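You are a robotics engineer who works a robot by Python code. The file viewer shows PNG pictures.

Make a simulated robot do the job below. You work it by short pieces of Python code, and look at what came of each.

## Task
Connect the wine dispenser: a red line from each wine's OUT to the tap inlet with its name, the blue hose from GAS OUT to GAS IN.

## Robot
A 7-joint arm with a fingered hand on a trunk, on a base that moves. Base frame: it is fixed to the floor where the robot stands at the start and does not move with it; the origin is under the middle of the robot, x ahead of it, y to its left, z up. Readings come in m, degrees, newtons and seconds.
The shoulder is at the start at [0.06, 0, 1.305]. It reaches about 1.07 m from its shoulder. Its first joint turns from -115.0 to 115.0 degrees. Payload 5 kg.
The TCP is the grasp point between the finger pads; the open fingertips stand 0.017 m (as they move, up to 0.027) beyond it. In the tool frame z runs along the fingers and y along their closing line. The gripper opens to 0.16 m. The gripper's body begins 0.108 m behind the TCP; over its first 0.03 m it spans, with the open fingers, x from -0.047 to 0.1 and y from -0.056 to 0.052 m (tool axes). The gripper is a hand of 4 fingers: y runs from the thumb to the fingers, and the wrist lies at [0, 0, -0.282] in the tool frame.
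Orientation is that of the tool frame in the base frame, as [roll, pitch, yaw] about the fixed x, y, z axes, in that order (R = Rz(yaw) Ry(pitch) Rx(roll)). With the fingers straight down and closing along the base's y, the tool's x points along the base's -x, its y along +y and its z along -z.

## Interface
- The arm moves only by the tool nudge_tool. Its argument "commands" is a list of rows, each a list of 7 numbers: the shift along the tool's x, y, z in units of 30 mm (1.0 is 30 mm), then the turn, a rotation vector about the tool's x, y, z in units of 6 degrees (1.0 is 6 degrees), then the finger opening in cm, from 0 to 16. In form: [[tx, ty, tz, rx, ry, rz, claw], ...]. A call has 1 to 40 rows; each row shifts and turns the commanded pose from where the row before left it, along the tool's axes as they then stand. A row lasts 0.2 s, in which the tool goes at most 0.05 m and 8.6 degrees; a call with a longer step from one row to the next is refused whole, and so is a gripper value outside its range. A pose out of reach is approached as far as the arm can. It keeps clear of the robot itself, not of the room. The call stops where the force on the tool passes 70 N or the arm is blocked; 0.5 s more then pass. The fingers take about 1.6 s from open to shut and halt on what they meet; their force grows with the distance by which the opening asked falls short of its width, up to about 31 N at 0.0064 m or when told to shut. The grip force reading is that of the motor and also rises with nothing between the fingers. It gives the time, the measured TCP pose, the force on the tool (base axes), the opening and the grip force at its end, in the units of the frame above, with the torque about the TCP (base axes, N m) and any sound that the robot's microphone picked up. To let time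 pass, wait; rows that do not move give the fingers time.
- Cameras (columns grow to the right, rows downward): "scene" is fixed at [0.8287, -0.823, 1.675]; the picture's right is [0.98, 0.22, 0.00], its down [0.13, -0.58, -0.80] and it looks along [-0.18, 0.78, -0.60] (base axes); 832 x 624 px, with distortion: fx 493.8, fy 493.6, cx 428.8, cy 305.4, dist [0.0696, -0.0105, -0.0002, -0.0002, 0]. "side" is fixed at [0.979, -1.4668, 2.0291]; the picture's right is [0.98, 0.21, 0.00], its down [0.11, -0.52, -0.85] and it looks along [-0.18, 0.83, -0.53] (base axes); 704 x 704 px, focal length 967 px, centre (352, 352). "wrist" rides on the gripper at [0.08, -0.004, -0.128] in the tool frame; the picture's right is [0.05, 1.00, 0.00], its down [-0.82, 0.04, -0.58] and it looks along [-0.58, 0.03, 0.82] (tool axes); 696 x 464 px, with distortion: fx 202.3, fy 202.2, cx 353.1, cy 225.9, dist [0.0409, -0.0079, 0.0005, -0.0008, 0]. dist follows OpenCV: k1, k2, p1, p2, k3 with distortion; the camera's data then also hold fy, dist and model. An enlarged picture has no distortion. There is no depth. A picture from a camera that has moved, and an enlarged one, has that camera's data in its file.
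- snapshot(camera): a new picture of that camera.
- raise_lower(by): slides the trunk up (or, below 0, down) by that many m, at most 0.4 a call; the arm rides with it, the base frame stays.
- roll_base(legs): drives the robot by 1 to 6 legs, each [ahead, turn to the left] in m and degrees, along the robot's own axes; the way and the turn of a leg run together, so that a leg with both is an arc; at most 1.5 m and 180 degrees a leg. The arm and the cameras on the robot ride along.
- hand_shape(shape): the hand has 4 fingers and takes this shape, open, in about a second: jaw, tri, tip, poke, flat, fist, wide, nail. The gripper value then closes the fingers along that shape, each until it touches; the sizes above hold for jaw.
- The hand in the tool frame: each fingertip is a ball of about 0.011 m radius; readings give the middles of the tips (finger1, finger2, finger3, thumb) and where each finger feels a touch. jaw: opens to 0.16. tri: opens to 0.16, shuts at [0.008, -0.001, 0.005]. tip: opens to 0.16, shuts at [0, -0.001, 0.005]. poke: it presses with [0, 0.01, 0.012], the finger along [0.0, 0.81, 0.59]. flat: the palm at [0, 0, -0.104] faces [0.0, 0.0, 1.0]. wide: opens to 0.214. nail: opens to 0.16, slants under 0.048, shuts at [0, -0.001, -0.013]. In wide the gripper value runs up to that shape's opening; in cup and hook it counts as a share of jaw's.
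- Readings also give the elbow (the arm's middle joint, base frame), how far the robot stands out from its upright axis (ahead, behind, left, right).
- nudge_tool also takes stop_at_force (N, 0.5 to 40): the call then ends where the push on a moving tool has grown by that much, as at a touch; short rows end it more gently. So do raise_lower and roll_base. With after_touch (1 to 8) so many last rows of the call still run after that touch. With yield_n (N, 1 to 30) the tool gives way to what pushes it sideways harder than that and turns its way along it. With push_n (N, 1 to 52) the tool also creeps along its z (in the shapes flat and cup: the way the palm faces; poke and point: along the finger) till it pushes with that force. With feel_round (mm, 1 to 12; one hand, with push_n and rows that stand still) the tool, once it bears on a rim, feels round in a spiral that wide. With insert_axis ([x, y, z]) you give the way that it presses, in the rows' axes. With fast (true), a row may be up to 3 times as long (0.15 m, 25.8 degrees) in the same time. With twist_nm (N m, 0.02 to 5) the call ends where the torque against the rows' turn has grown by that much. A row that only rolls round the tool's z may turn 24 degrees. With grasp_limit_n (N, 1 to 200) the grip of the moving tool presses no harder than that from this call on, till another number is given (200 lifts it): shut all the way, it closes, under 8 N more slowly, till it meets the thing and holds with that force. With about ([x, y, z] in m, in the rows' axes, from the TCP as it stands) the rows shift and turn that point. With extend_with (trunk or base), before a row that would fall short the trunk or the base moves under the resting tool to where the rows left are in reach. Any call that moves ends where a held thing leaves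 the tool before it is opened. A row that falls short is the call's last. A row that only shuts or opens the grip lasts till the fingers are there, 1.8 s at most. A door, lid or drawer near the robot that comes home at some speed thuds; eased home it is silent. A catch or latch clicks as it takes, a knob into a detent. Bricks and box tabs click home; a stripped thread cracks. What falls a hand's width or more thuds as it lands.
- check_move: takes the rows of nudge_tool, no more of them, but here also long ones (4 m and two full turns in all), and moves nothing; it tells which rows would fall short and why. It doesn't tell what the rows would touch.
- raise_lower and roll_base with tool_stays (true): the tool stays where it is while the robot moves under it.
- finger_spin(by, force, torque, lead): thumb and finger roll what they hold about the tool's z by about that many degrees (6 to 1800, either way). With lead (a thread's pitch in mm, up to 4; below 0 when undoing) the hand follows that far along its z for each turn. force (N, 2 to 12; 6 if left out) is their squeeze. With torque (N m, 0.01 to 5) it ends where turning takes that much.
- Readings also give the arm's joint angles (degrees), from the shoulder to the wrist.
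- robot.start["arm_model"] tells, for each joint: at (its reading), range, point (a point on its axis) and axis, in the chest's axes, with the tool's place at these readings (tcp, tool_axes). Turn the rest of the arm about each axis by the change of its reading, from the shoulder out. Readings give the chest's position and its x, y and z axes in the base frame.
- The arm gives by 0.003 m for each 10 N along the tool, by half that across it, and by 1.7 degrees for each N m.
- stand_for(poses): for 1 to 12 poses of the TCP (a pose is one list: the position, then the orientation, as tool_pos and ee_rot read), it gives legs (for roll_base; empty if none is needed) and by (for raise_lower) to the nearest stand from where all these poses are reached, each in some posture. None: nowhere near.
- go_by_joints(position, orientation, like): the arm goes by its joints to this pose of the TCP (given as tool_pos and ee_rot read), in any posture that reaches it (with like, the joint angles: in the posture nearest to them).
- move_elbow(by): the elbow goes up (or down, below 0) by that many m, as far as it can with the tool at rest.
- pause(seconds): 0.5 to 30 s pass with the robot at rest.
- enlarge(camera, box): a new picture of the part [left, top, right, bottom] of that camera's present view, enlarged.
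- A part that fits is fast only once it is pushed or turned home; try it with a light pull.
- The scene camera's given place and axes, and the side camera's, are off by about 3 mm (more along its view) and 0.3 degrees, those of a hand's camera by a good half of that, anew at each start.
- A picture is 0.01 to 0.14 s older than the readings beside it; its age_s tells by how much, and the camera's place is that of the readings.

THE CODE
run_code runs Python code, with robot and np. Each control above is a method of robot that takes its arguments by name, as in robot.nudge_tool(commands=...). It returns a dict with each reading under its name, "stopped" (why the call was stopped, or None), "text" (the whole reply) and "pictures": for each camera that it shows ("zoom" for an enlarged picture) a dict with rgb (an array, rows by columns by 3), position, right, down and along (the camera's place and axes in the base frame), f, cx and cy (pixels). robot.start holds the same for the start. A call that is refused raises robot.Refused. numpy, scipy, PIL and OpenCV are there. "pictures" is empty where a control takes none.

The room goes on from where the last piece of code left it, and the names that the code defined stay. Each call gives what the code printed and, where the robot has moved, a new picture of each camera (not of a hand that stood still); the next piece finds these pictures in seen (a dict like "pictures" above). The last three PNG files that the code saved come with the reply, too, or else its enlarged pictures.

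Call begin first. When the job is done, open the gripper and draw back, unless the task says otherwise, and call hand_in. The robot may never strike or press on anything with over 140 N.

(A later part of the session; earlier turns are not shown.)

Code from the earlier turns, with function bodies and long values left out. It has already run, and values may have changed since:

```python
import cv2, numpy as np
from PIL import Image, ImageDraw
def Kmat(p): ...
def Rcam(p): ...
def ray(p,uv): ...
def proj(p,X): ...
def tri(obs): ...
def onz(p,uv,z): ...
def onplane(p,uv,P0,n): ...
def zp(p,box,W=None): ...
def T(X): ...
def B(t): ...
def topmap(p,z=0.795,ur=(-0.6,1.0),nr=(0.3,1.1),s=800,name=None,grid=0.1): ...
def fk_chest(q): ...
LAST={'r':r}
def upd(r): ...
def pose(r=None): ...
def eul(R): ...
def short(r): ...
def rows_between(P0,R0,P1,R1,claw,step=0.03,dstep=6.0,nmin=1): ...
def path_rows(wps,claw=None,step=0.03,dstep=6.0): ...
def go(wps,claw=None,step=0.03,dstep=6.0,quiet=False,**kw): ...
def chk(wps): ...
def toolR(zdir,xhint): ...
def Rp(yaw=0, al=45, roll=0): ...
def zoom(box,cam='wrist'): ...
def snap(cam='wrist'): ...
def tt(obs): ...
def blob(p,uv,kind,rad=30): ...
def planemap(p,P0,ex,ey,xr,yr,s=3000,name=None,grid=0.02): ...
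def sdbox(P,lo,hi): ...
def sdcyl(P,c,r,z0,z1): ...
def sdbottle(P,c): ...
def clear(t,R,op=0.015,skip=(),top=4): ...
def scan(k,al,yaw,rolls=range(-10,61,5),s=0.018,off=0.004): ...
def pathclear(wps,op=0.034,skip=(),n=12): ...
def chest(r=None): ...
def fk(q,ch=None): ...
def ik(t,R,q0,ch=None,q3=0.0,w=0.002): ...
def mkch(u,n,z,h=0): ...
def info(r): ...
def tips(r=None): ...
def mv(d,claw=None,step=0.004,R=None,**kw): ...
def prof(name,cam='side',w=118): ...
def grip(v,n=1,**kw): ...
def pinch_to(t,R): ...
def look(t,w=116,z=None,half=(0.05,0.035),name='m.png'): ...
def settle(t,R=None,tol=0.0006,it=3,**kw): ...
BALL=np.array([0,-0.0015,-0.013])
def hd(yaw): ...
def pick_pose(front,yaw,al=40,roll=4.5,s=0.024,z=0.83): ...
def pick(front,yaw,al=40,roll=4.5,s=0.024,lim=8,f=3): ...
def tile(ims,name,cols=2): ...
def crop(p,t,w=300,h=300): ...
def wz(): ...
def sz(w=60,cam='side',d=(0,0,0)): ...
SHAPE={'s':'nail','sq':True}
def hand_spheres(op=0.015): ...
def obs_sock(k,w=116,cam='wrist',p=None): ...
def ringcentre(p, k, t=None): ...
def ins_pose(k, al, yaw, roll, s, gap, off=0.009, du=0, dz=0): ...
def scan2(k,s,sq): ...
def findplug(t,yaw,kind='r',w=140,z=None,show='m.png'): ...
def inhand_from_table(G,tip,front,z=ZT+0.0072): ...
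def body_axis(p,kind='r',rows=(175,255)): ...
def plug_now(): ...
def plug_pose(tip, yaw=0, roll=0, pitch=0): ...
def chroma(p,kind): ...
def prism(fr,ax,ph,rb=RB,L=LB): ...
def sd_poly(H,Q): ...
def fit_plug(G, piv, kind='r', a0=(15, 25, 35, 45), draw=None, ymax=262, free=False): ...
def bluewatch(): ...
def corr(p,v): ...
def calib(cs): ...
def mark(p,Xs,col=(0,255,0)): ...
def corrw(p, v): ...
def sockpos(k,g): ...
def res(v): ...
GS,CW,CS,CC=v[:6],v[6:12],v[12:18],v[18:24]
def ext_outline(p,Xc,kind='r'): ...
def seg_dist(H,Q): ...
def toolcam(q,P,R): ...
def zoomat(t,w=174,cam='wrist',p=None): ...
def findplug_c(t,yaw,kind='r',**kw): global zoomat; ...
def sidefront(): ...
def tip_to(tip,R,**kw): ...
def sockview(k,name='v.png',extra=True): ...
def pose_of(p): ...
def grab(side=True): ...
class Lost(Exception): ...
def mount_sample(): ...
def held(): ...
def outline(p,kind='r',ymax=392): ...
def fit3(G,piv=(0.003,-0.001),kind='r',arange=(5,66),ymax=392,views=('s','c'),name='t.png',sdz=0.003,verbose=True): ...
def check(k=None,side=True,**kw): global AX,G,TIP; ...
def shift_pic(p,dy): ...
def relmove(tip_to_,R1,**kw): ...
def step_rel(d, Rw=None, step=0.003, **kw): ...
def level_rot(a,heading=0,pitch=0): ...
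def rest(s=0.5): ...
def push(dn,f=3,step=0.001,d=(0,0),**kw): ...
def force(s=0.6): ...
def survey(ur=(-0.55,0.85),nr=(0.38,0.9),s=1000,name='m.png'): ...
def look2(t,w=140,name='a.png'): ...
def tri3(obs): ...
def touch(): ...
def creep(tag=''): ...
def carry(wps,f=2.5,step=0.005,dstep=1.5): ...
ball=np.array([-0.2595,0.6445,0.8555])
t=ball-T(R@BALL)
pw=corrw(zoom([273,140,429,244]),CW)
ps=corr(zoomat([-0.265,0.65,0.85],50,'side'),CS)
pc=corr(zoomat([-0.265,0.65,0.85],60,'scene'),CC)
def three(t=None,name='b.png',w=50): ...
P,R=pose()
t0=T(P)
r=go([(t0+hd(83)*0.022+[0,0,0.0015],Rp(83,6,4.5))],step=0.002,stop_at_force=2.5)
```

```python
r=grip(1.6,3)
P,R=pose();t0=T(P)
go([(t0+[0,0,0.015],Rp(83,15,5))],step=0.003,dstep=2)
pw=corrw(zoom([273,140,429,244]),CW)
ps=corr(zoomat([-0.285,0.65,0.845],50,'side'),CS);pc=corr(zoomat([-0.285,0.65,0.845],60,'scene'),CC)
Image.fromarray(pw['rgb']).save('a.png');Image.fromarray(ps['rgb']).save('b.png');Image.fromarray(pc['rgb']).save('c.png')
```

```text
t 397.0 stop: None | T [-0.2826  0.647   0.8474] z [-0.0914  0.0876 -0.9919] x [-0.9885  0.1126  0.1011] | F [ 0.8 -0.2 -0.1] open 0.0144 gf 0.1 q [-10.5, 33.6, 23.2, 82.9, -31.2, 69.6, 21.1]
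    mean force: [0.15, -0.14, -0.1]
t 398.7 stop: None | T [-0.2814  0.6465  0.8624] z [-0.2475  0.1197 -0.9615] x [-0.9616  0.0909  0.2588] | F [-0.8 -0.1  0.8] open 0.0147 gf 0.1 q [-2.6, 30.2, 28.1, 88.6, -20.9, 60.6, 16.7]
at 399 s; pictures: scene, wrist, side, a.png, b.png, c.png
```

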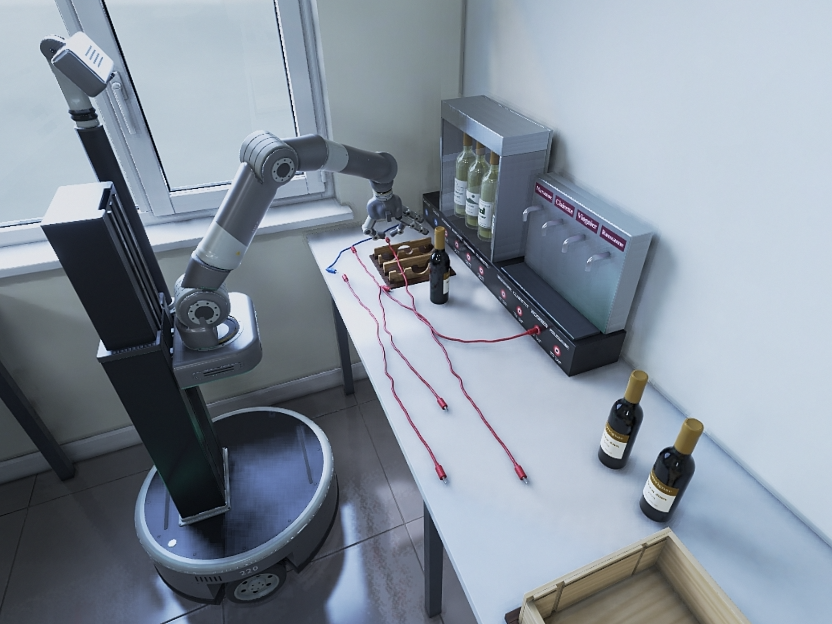

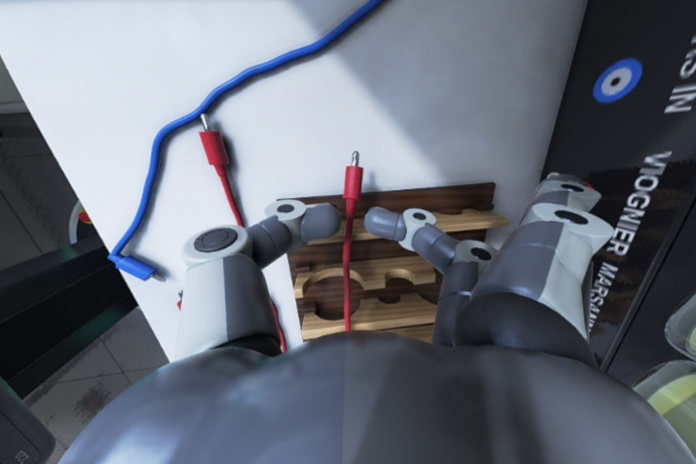

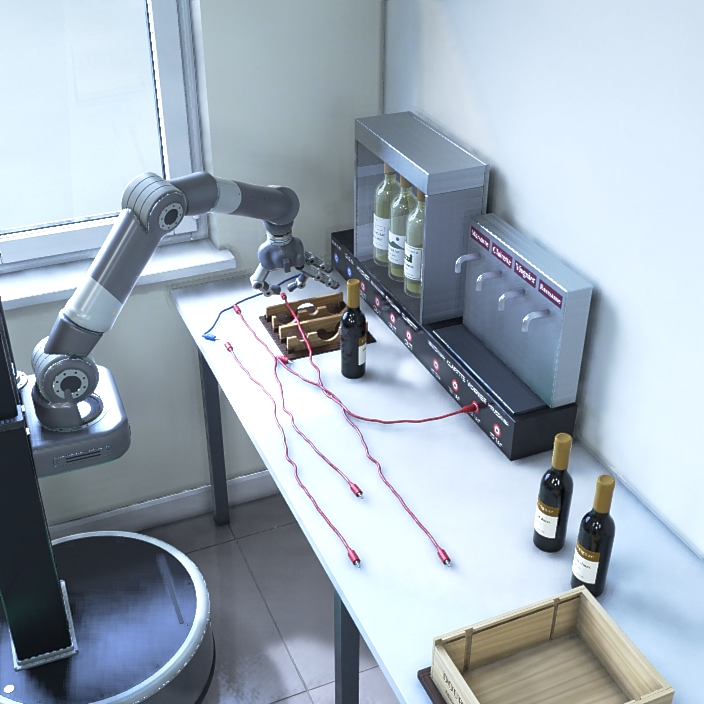

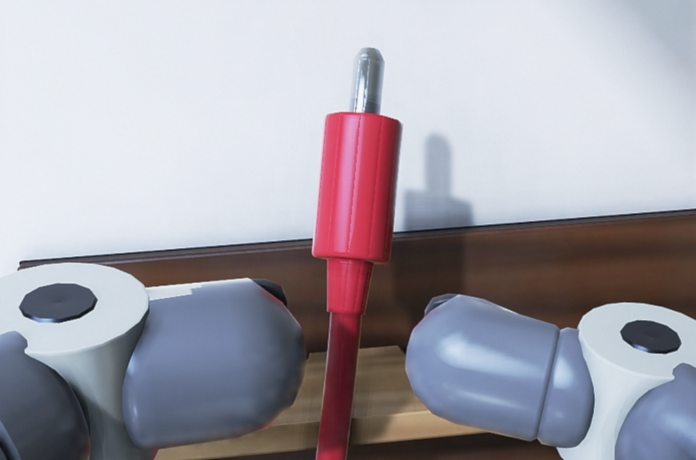

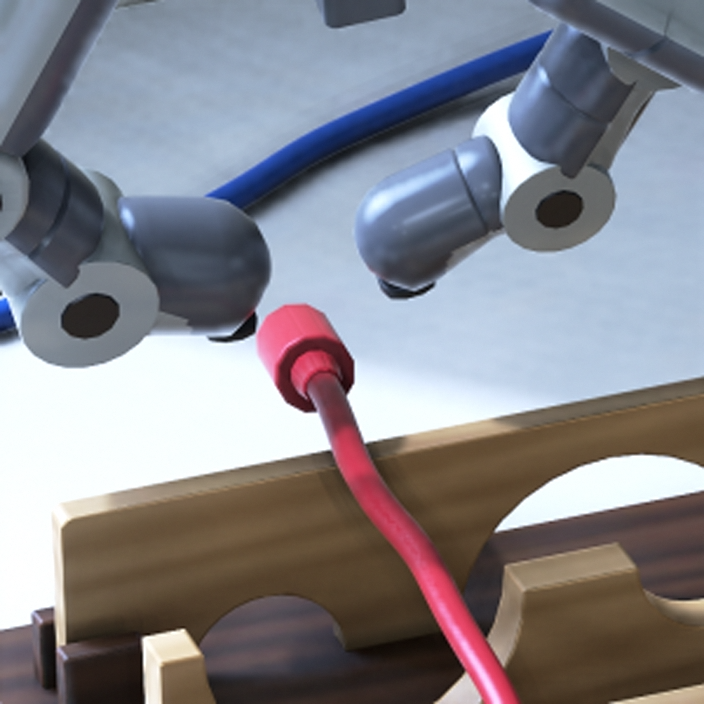

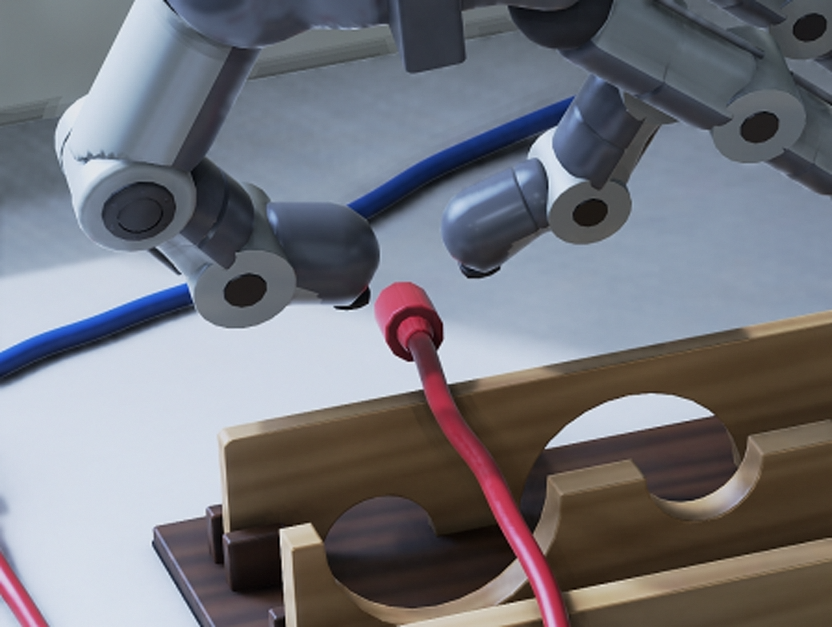

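```python
P,R=pose();out={}
for nm,w_,s_,c_ in [('front',(364,123),(296,341),(403,311)),('rear',(351,255),(316,374),(415,335)),('relief end',(345,310),(323,388),(420,345))]:
    X,e=tri3([(pw,w_),(ps,s_),(pc,c_)]);out[nm]=X;print(nm,X,e,'tool',(R.T@(B(X)-P)).round(4))
a=out['front']-out['relief end'];print(np.linalg.norm(a));a/=np.linalg.norm(a)
hdg=np.degrees(np.arctan2(-a[0],a[1]));pit=np.degrees(np.arcsin(a[2]));print(hdg,pit)
# where the external cameras see the fingertip balls
for f in LAST['r']['fingertips'][1::2]:
    X=P+R@np.array(f);print(proj(ps,X),proj(pc,X),proj(pw,X))
arel=30
R1=Rp(hdg,arel+pit,3)
ax=out['front']-a*0.0285   # point of the axis by the nails' front corners
t1=ax-T(R1@np.array([0.0065,-0.0015,-0.0028]))
print(t1,clear(t1,R1,0.012))
go([(t1+[0,0,0.008],R1)],claw=1.2,step=0.003,dstep=2,quiet=True,stop_at_force=2)
settle(t1,R1,step=0.002,stop_at_force=2);print(tips())
three(name='b.png')
```

```text
front [-0.3136  0.6536  0.8327] [array([3.4, 0.7]), array([-1.6,  1.6]), array([-0.5, -1.7])] tool [0.024  0.0005 0.0373]
rear [-0.2902  0.6491  0.8388] [array([4.3, 0.8]), array([-2.2,  1.6]), array([-0.5, -1.5])] tool [ 0.0025 -0.0007  0.0252]
relief end [-0.2802  0.647   0.8414] [array([4.4, 0.8]), array([-1.8,  1.4]), array([-1.1, -1.2])] tool [-0.0065 -0.0014  0.02  ]
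0.035118608593897885
78.74378850876374 -14.231741081213482
[407.0598 219.8501] [479.7691 219.5261] [471.9104 381.171 ]
[191.3137 251.3111] [321.3607 242.2131] [220.4269 382.8544]
[-0.2808  0.6489  0.8354] [(1.4, 'board1', 'f2'), (7.1, 'board2', 'f3'), (30.3, 'plate', 'thumb'), (37.3, 'table', 'thumb')]
t 402.4 stop: None | T [-0.2813  0.6495  0.8355] z [-0.2527  0.1005 -0.9623] x [-0.9472  0.1773  0.2672] | F [-0.5  0.6  0.2] open 0.0123 gf 0.2 q [-3.3, 32.6, 26.7, 88.8, -19.5, 58.6, 20.9]
[[-0.2823  0.7733  0.8627]
 [-0.2751  0.6633  0.8473]
 [-0.2245  0.764   0.8487]
 [-0.2819  0.6293  0.8476]]
at 402 s; pictures: scene, wrist, side, b.png
```

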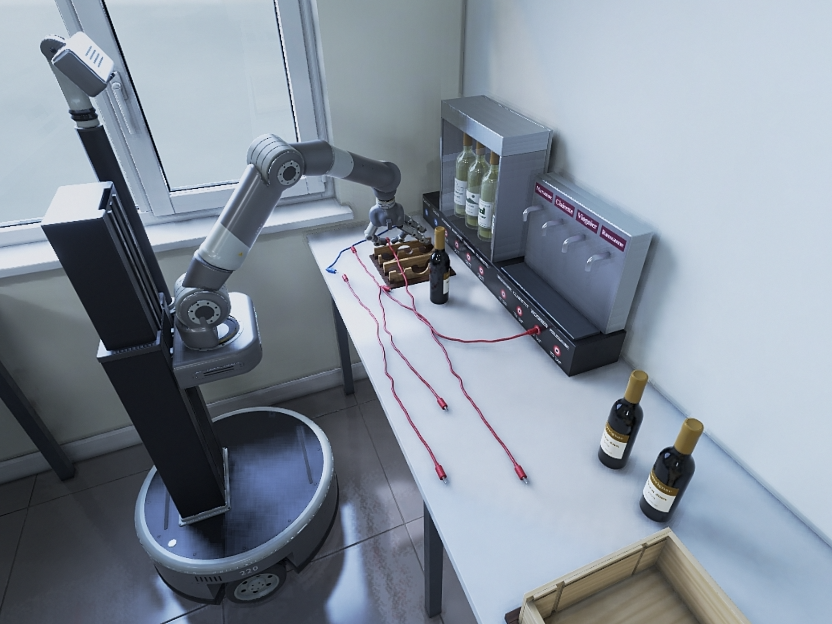

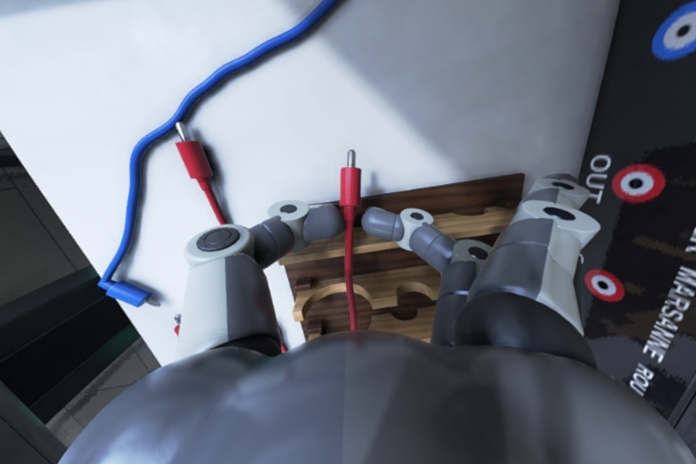

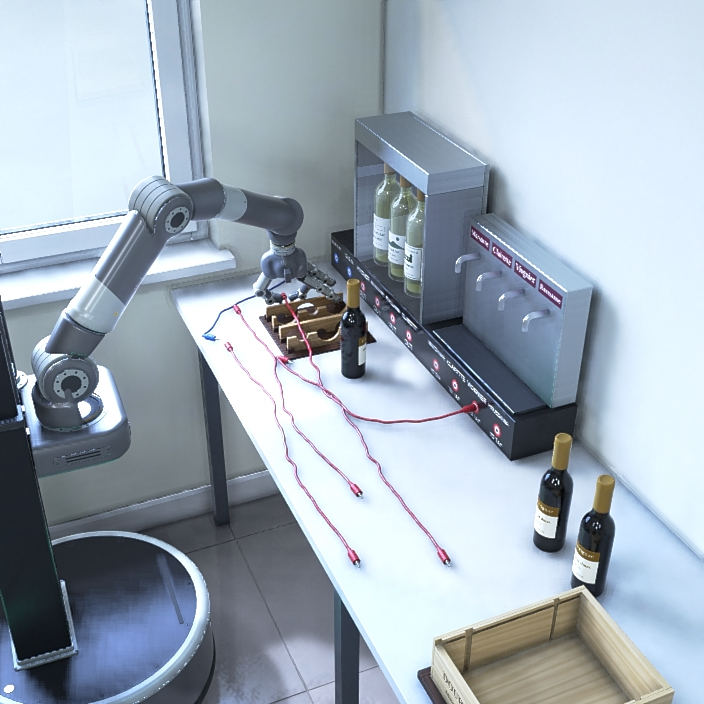

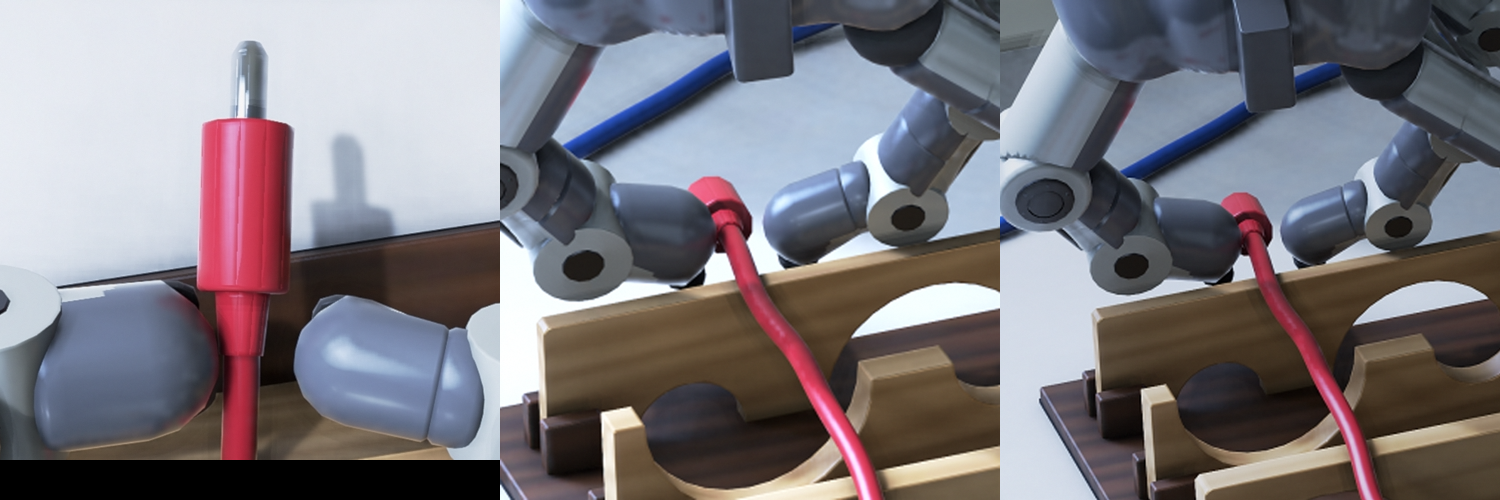

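```python
P,R=pose()
go([(T(P)+np.array([0.0018,-0.0015,0.0025]),R)],step=0.001,stop_at_force=2,quiet=True)
r=grip(0,3,grasp_limit_n=3.0);print(r['fingertips']);creep()
three(name='a.png')
P,R=pose()
carry([(T(P)+[0,0,0.012],Rp(79,22,7))])
r=grip(0,3,grasp_limit_n=8.0);print(r['fingertips']);creep();SHAPE['sq']=True
rest(5);creep()
three(name='b.png')
check(side=False)
```

```text
t 404.9 stop: None | T [-0.28    0.6465  0.8375] z [-0.2527  0.1005 -0.9623] x [-0.9472  0.1773  0.2672] | F [ 0.  -0.1 -0.5] open 0.0032 gf 2.5 q [-3.1, 32.1, 26.8, 89.2, -19.3, 58.7, 20.8]
    mean force: [-0.11, 0.18, 0.28] | touch: [-, [0.0014, 0.0022, -0.0095], -, [0.0004, -0.0044, -0.0094]]
[[0.0295, 0.1133, -0.0058], [0.0, 0.0119, -0.0105], [-0.0295, 0.1142, -0.0062], [0.001, -0.0152, -0.0139]]
    body top 184 bottom 456 cx 368 width 121 F [ 0.  -0.1 -0.5] gf 2.5 touch: [-, [0.0014, 0.0022, -0.0095], -, [0.0004, -0.0044, -0.0094]]
   [-0.279  0.646  0.85 ] body top 177 bottom 433 cx 364 width 122 F [ 0.2 -0.1 -0.8] gf 3.1 touch: [-, [0.001, 0.0028, -0.0087], -, [0.0014, -0.0038, -0.0087]]
t 407.7 stop: None | T [-0.2794  0.6459  0.8496] z [-0.3503  0.1819 -0.9188] x [-0.9166  0.1354  0.3762] | F [ 0.1  0.1 -0.1] open 0.0014 gf 7.7 q [3.2, 28.7, 31.2, 95.7, -11.3, 48.3, 17.2]
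    mean force: [-0.25, -0.02, -0.25] | touch: [-, [0.0008, 0.002, -0.0095], -, [0.0014, -0.005, -0.0093]]
[[0.0305, 0.096, 0.0042], [0.0, 0.0106, -0.0104], [-0.0301, 0.0976, 0.0029], [-0.0002, -0.0143, -0.0136]]
    body top 176 bottom 435 cx 363 width 121 F [ 0.1  0.1 -0.1] gf 7.7 touch: [-, [0.0008, 0.002, -0.0095], -, [0.0014, -0.005, -0.0093]]
    body top 176 bottom 455 cx 363 width 121 F [-0.1  0.8 -1. ] gf 8.6 touch: [-, [0.0011, 0.0019, -0.0084], -, [0.0013, -0.005, -0.0095]]
alpha 36.2 yaw -0.4 y0 -1.02 d 31.39 dz -0.15 cost 176 inliers 0.74 [36, 36, 36, 36, 36]
tip [-0.3262  0.6562  0.8417]  heading 77.7 pitch -13.9 side finger n 0.7547
at 413 s; pictures: scene, wrist, side, a.png, b.png, t.png
```

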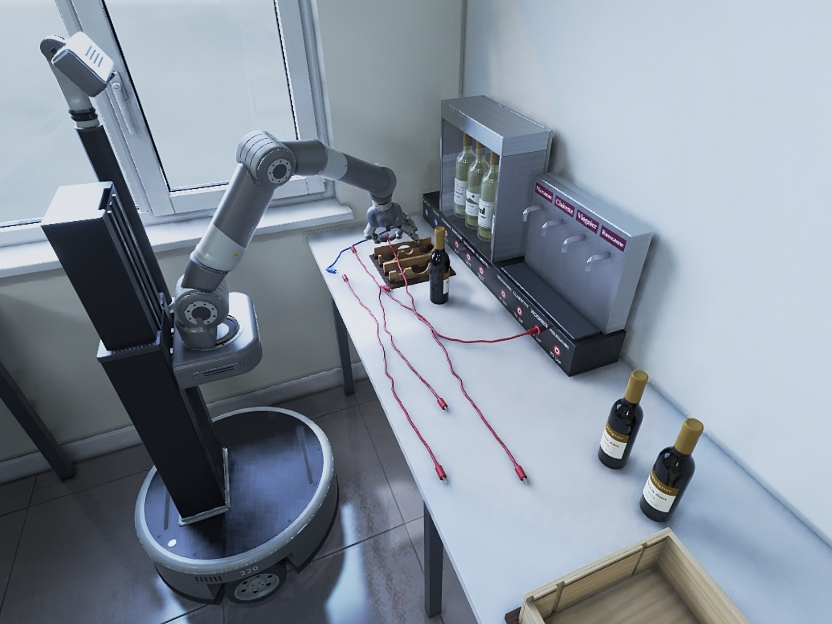

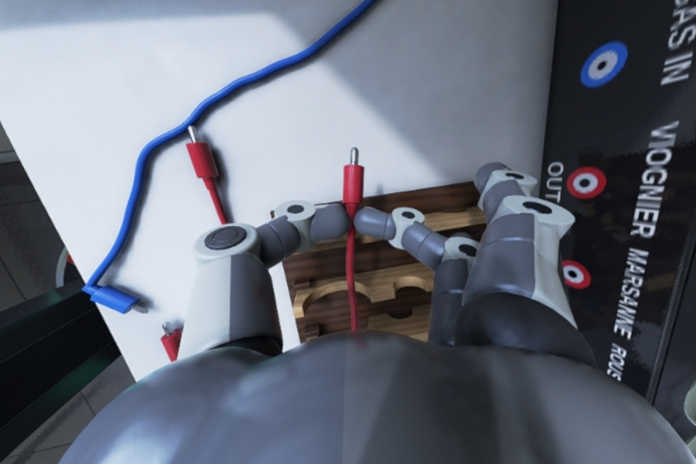

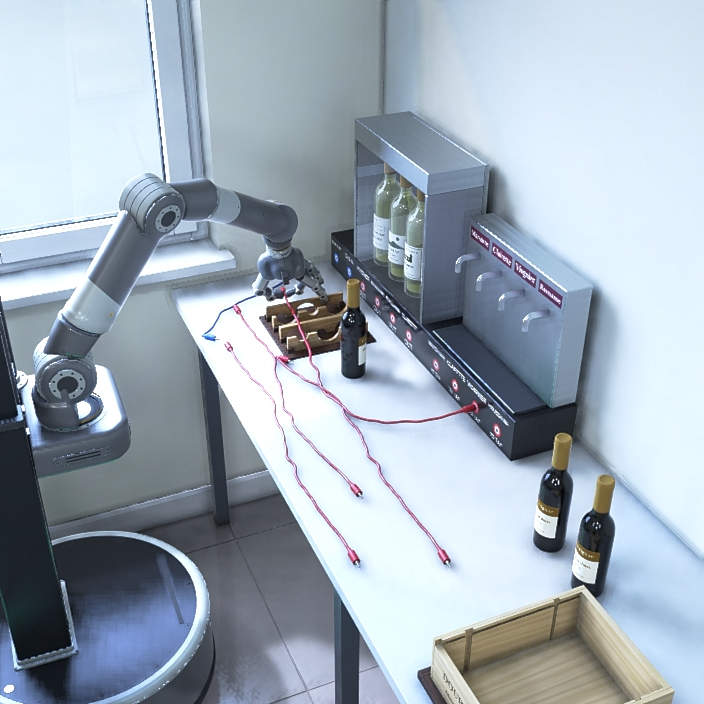

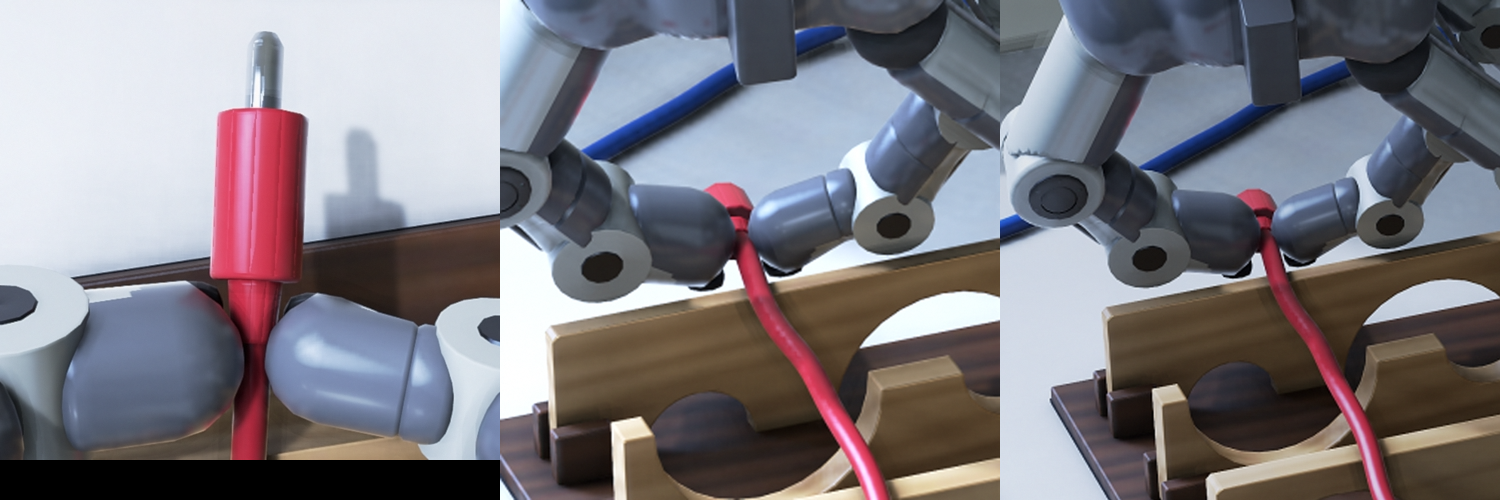

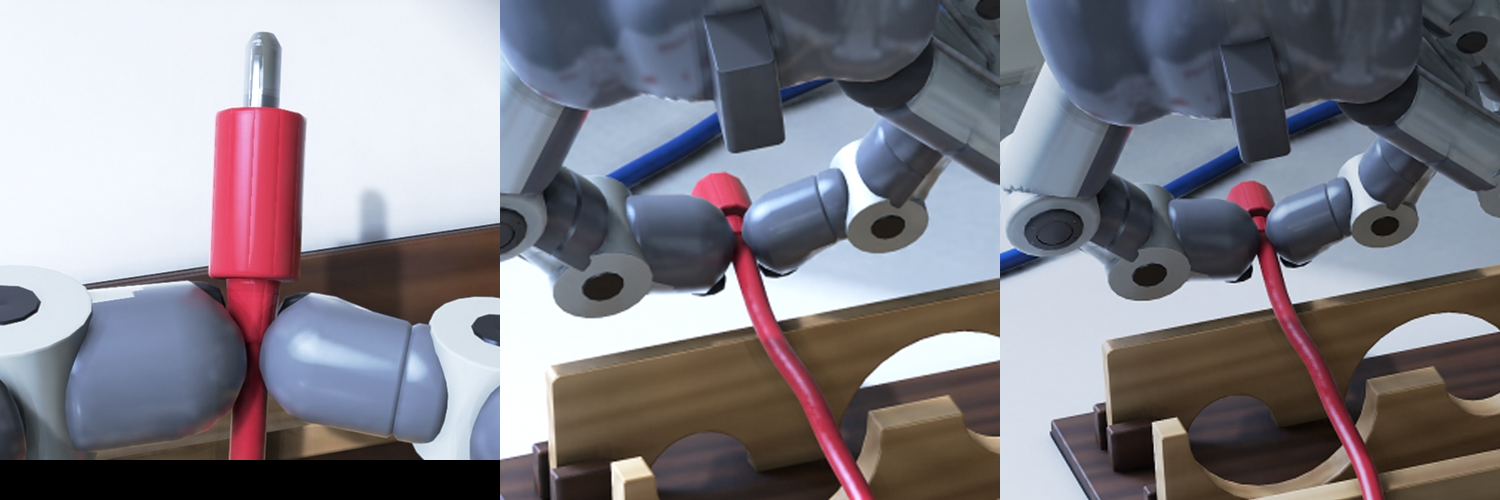

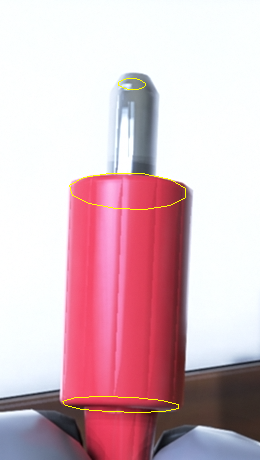

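```python
PIV=dict(piv=(0.001,-0.008))
wps=[([-0.279,0.648,0.875],Rp(79,34,12)),([-0.275,0.655,0.90],Rp(78,44,14)),([-0.265,0.675,0.925],Rp(74,50,16))]
pathclear(wps,0.0);chk(wps)
carry(wps);short(LAST['r'])
look2([-0.10,0.66,0.86],130,'b.png')
```

```text
clear [(1.0, 'board1', 'f3'), (21.7, 'board1', 'f3'), (46.5, 'board1', 'f3')]
every row is in reach
fingertips at the last pose, as now bent (base frame): [[0.471, 0.659, 0.971], [0.409, 0.603, 0.935], [0.496, 0.626, 0.927], [0.386, 0.593, 0.93]]
   [-0.279  0.651  0.877] body top 174 bottom 420 cx 360 width 123 F [ 0.7 -0.2 -0.2] gf 8.6 touch: [-, [0.0003, 0.0017, -0.009], -, [0.0016, -0.0047, -0.0092]]
   [-0.274  0.655  0.9  ] body top 174 bottom 414 cx 361 width 125 F [-0.8  0.8  0.3] gf 7.9 touch: [-, [0.0017, 0.002, -0.0098], -, [0.0017, -0.0051, -0.0089]]
   [-0.264  0.675  0.924] body top 173 bottom 414 cx 362 width 127 F [ 0.7 -0.9 -0.5] gf 7.8 touch: [-, [0.0016, 0.0018, -0.0085], -, [0.0016, -0.0055, -0.0091]]
t 418.6 stop: None | T [-0.2641  0.6746  0.9235] z [-0.6887  0.3809 -0.617 ] x [-0.6739 -0.0224  0.7385] | F [ 0.7 -0.9 -0.5] open 0.0014 gf 7.8 q [38.6, 33.1, 62.1, 107.1, 20.4, 26.3, -11.8]
    touch: [-, [0.0016, 0.0018, -0.0085], -, [0.0016, -0.0055, -0.0091]]
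at 419 s; pictures: scene, wrist, side, b.png
```

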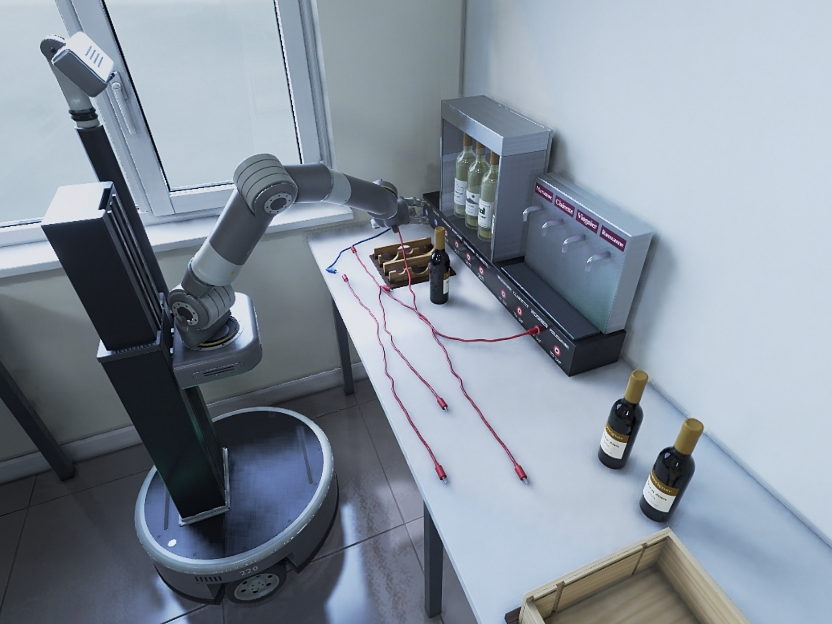

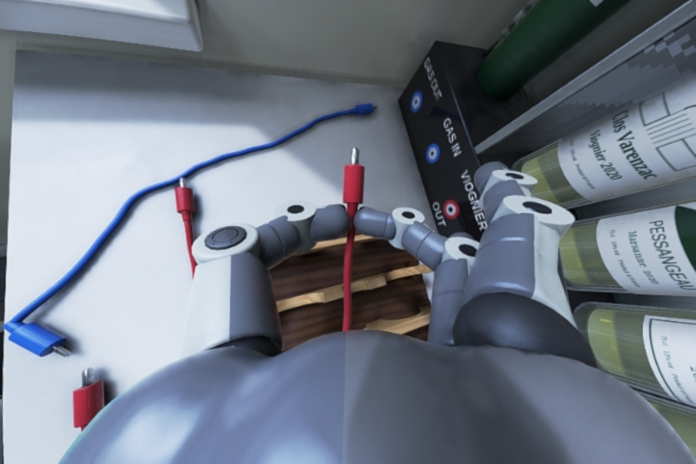

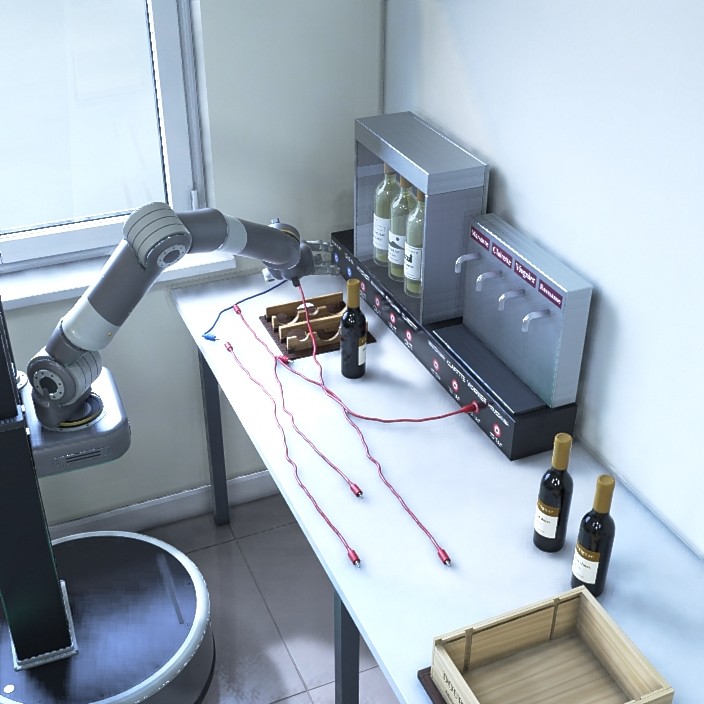

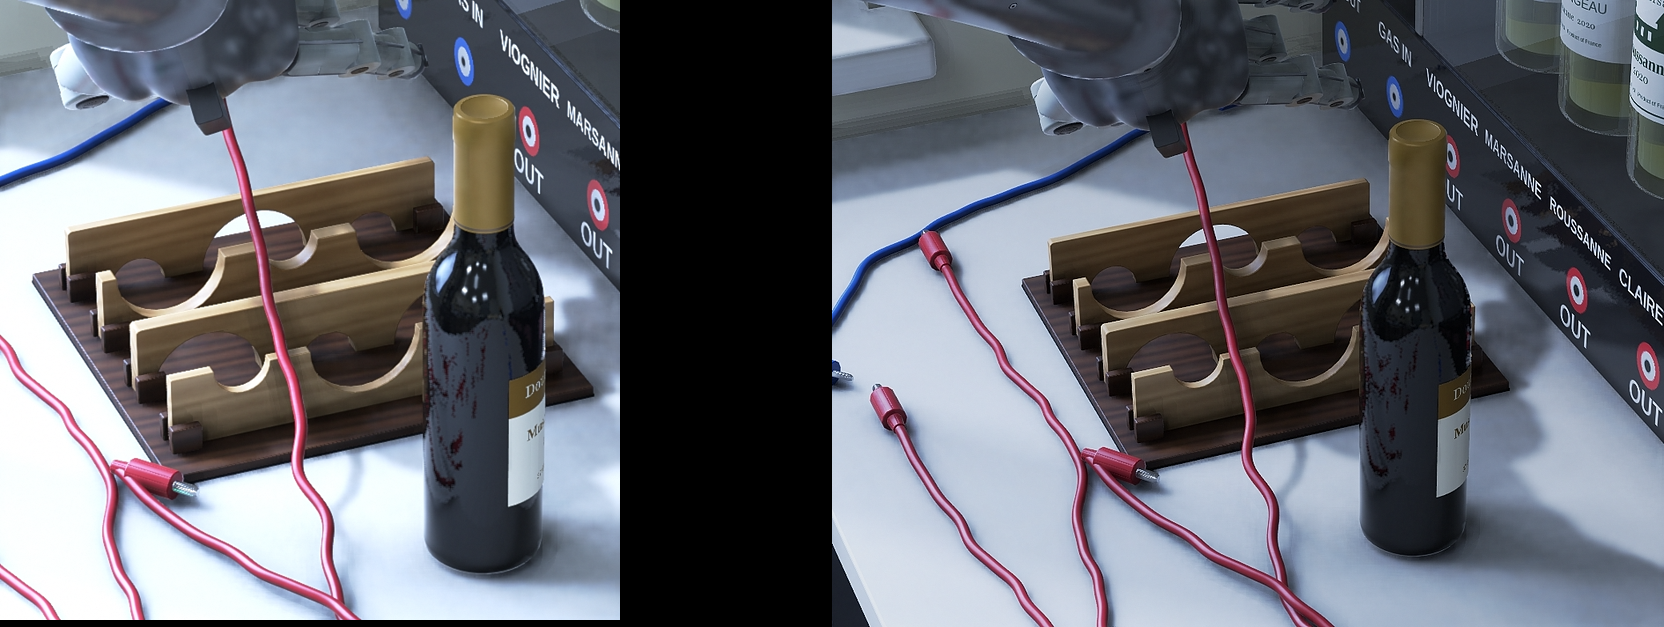

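```python
wps=[([-0.265,0.705,0.93],Rp(62,48,17)),([-0.265,0.735,0.93],Rp(48,46,18)),([-0.266,0.76,0.925],Rp(32,44,19))]
pathclear(wps,0.0);chk(wps)
for w in wps:
    if not carry([w]): break
    print('      q',LAST['r']['joint angles'])
info(LAST['r'])
look2([-0.08,0.70,0.86],140,'b.png')
```

```text
clear [(56.0, 'cab', 'f1'), (33.2, 'cab', 'f1'), (21.6, 'cab', 'f1')]
every row is in reach
fingertips at the last pose, as now bent (base frame): [[0.55, 0.649, 0.973], [0.467, 0.648, 0.937], [0.546, 0.603, 0.934], [0.444, 0.655, 0.93]]
   [-0.266  0.705  0.931] body top 173 bottom 418 cx 361 width 127 F [ 0.  -0.9 -0.4] gf 8.2 touch: [-, [0.0012, 0.0016, -0.0104], -, [0.0014, -0.0047, -0.0087]]
      q [27.1, 25.5, 50.8, 106.6, 23.4, 17.6, 2.9]
   [-0.265  0.733  0.928] body top 174 bottom 436 cx 366 width 127 F [0.2 0.2 0.2] gf 5.2 touch: [-, [0.0006, 0.0017, -0.0072], -, [0.0007, -0.0054, -0.0095]]
      q [-1.6, 19.9, 21.4, 104.9, 18.9, 11.2, 28.9]
   [-0.267  0.761  0.926] body top 172 bottom 290 cx 360 width 122 F [ 0.7  0.1 -0.1] gf 4.5 touch: [-, [0.001, 0.0018, -0.0084], -, [0.0006, -0.0048, -0.0084]]
      q [-46.1, 24.4, -25.9, 99.0, 5.0, 14.2, 64.5]
   elbow [-0.1189  0.2185  1.2849] chest [-0.0005  0.0082  0.9463] head [0.0054, 0.0041, 33.9]
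at 427 s; pictures: scene, wrist, side, b.png
```

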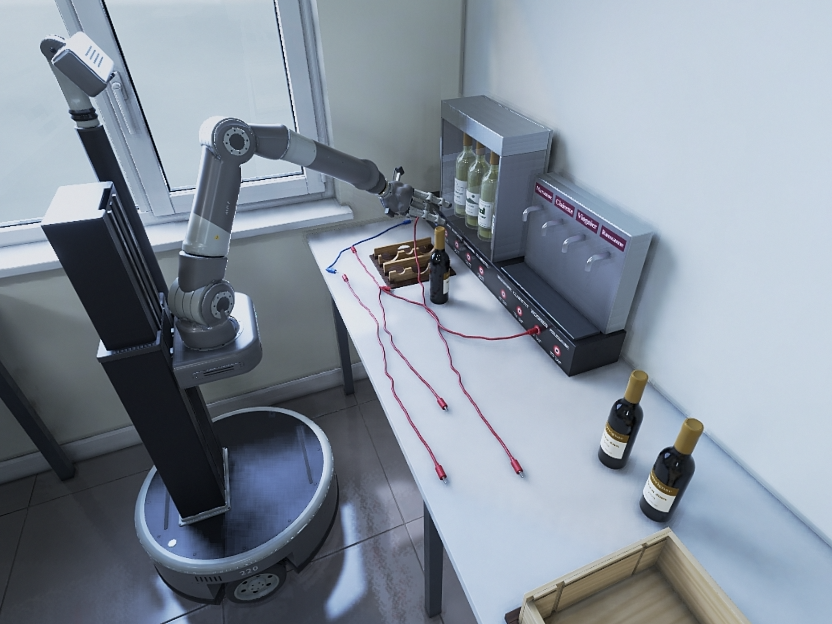

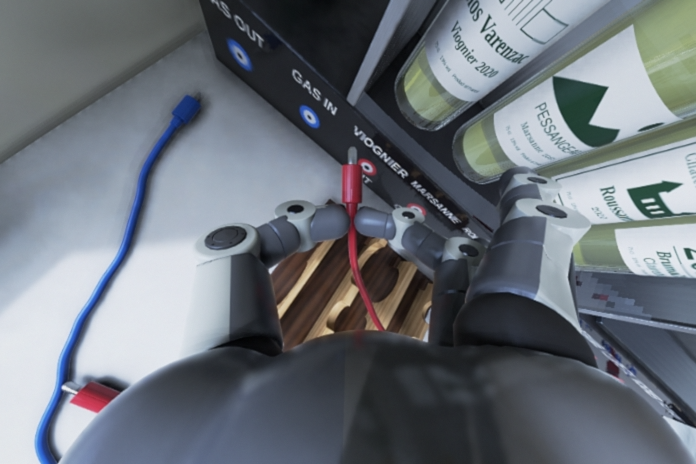

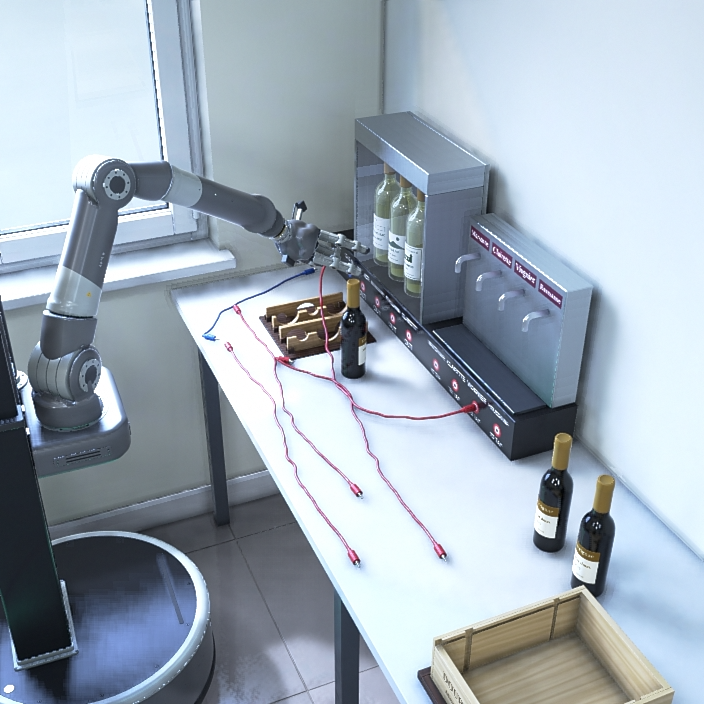

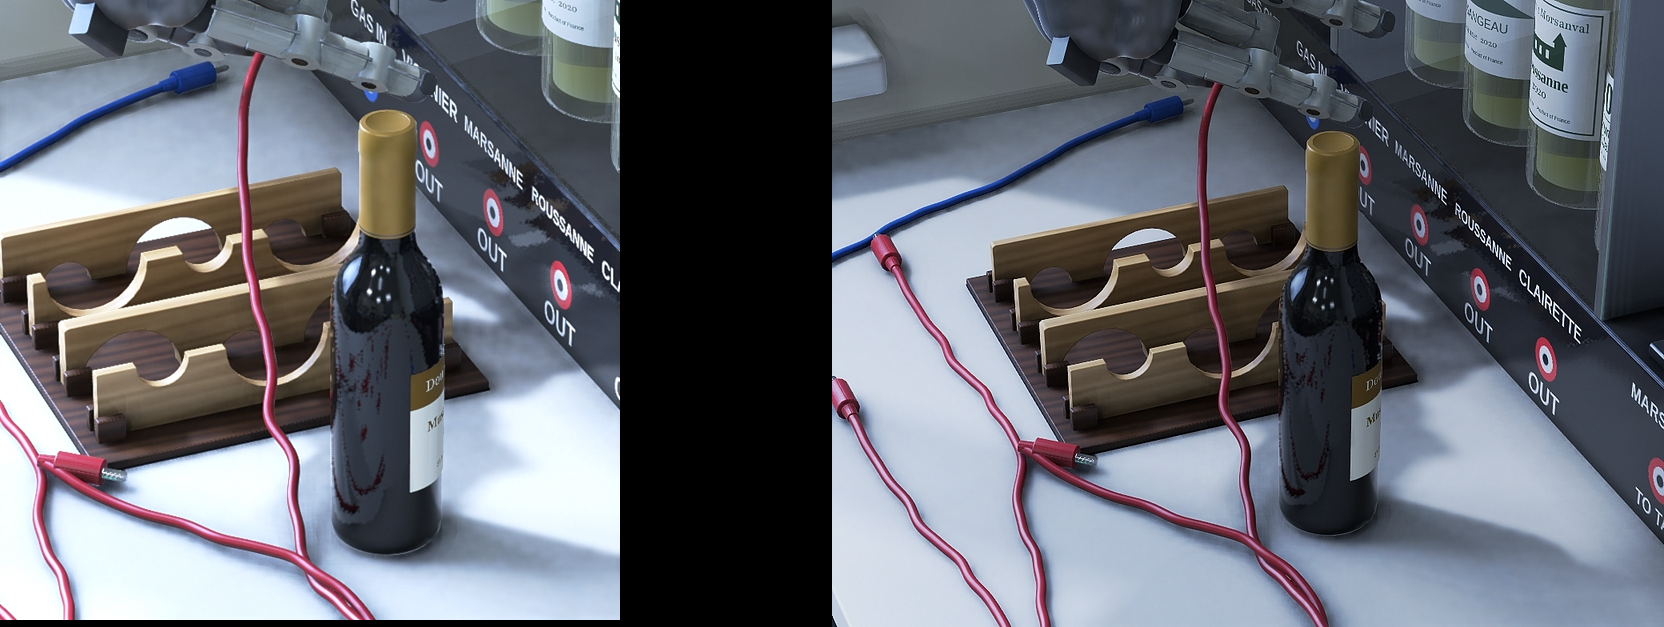

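```python
print(LAST['r']['fingertips'])
wps=[([-0.267,0.772,0.905],Rp(16,40,20)),([-0.268,0.783,0.88],Rp(2,35,20)),([-0.268,0.79,0.865],Rp(-2,34,20))]
pathclear(wps,0.0);chk(wps)
for w in wps:
    if not carry([w]): break
    print('      q',LAST['r']['joint angles'])
rest();tp,a=check('VO',**PIV)
look2([-0.2,0.77,0.85],90,'b.png')
```

```text
[[0.0297, 0.108, -0.0019], [0.0, 0.0106, -0.0104], [-0.0292, 0.1084, -0.0022], [0.0003, -0.0149, -0.0138]]
clear [(20.2, 'cab', 'f1'), (27.1, 'cab', 'f1'), (23.8, 'board1', 'f2')]
every row is in reach
fingertips at the last pose, as now bent (base frame): [[0.561, 0.609, 0.919], [0.487, 0.666, 0.877], [0.526, 0.572, 0.888], [0.472, 0.686, 0.871]]
   [-0.268  0.773  0.905] body top 173 bottom 300 cx 352 width 123 F [-0.2 -0.3  0.1] gf 5.3 touch: [-, [0.0008, 0.002, -0.0076], -, [0.0005, -0.0043, -0.0087]]
      q [-65.2, 38.3, -49.3, 90.0, -0.2, 28.4, 84.9]
   [-0.268  0.782  0.88 ] body top 173 bottom 433 cx 353 width 114 F [-0.6  0.9  0.2] gf 7.5 touch: [-, [0.0009, 0.0032, -0.008], -, [0.0018, -0.0049, -0.0075]]
      q [-64.2, 50.4, -54.3, 75.3, -2.5, 50.2, 93.1]
   [-0.268  0.791  0.865] body top 173 bottom 436 cx 352 width 114 F [-0.  -0.2  0.2] gf 7.9 touch: [-, [0.0009, 0.0034, -0.0078], -, [0.0021, -0.0052, -0.0081]]
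      q [-62.2, 54.2, -54.3, 70.5, -2.5, 55.1, 95.1]
alpha 28.3 yaw -2.8 y0 -0.99 d 35.96 dz 3.97 cost 170 inliers 0.98 [30, 31, 30, 29, 33]
tip [-0.2724  0.8366  0.8717] minus socket (mm) [ -3.7 -21.8  34.5] heading 2.8 pitch 4.4 side finger n 0.8264
at 434 s; pictures: scene, wrist, side, t.png, b.png
```

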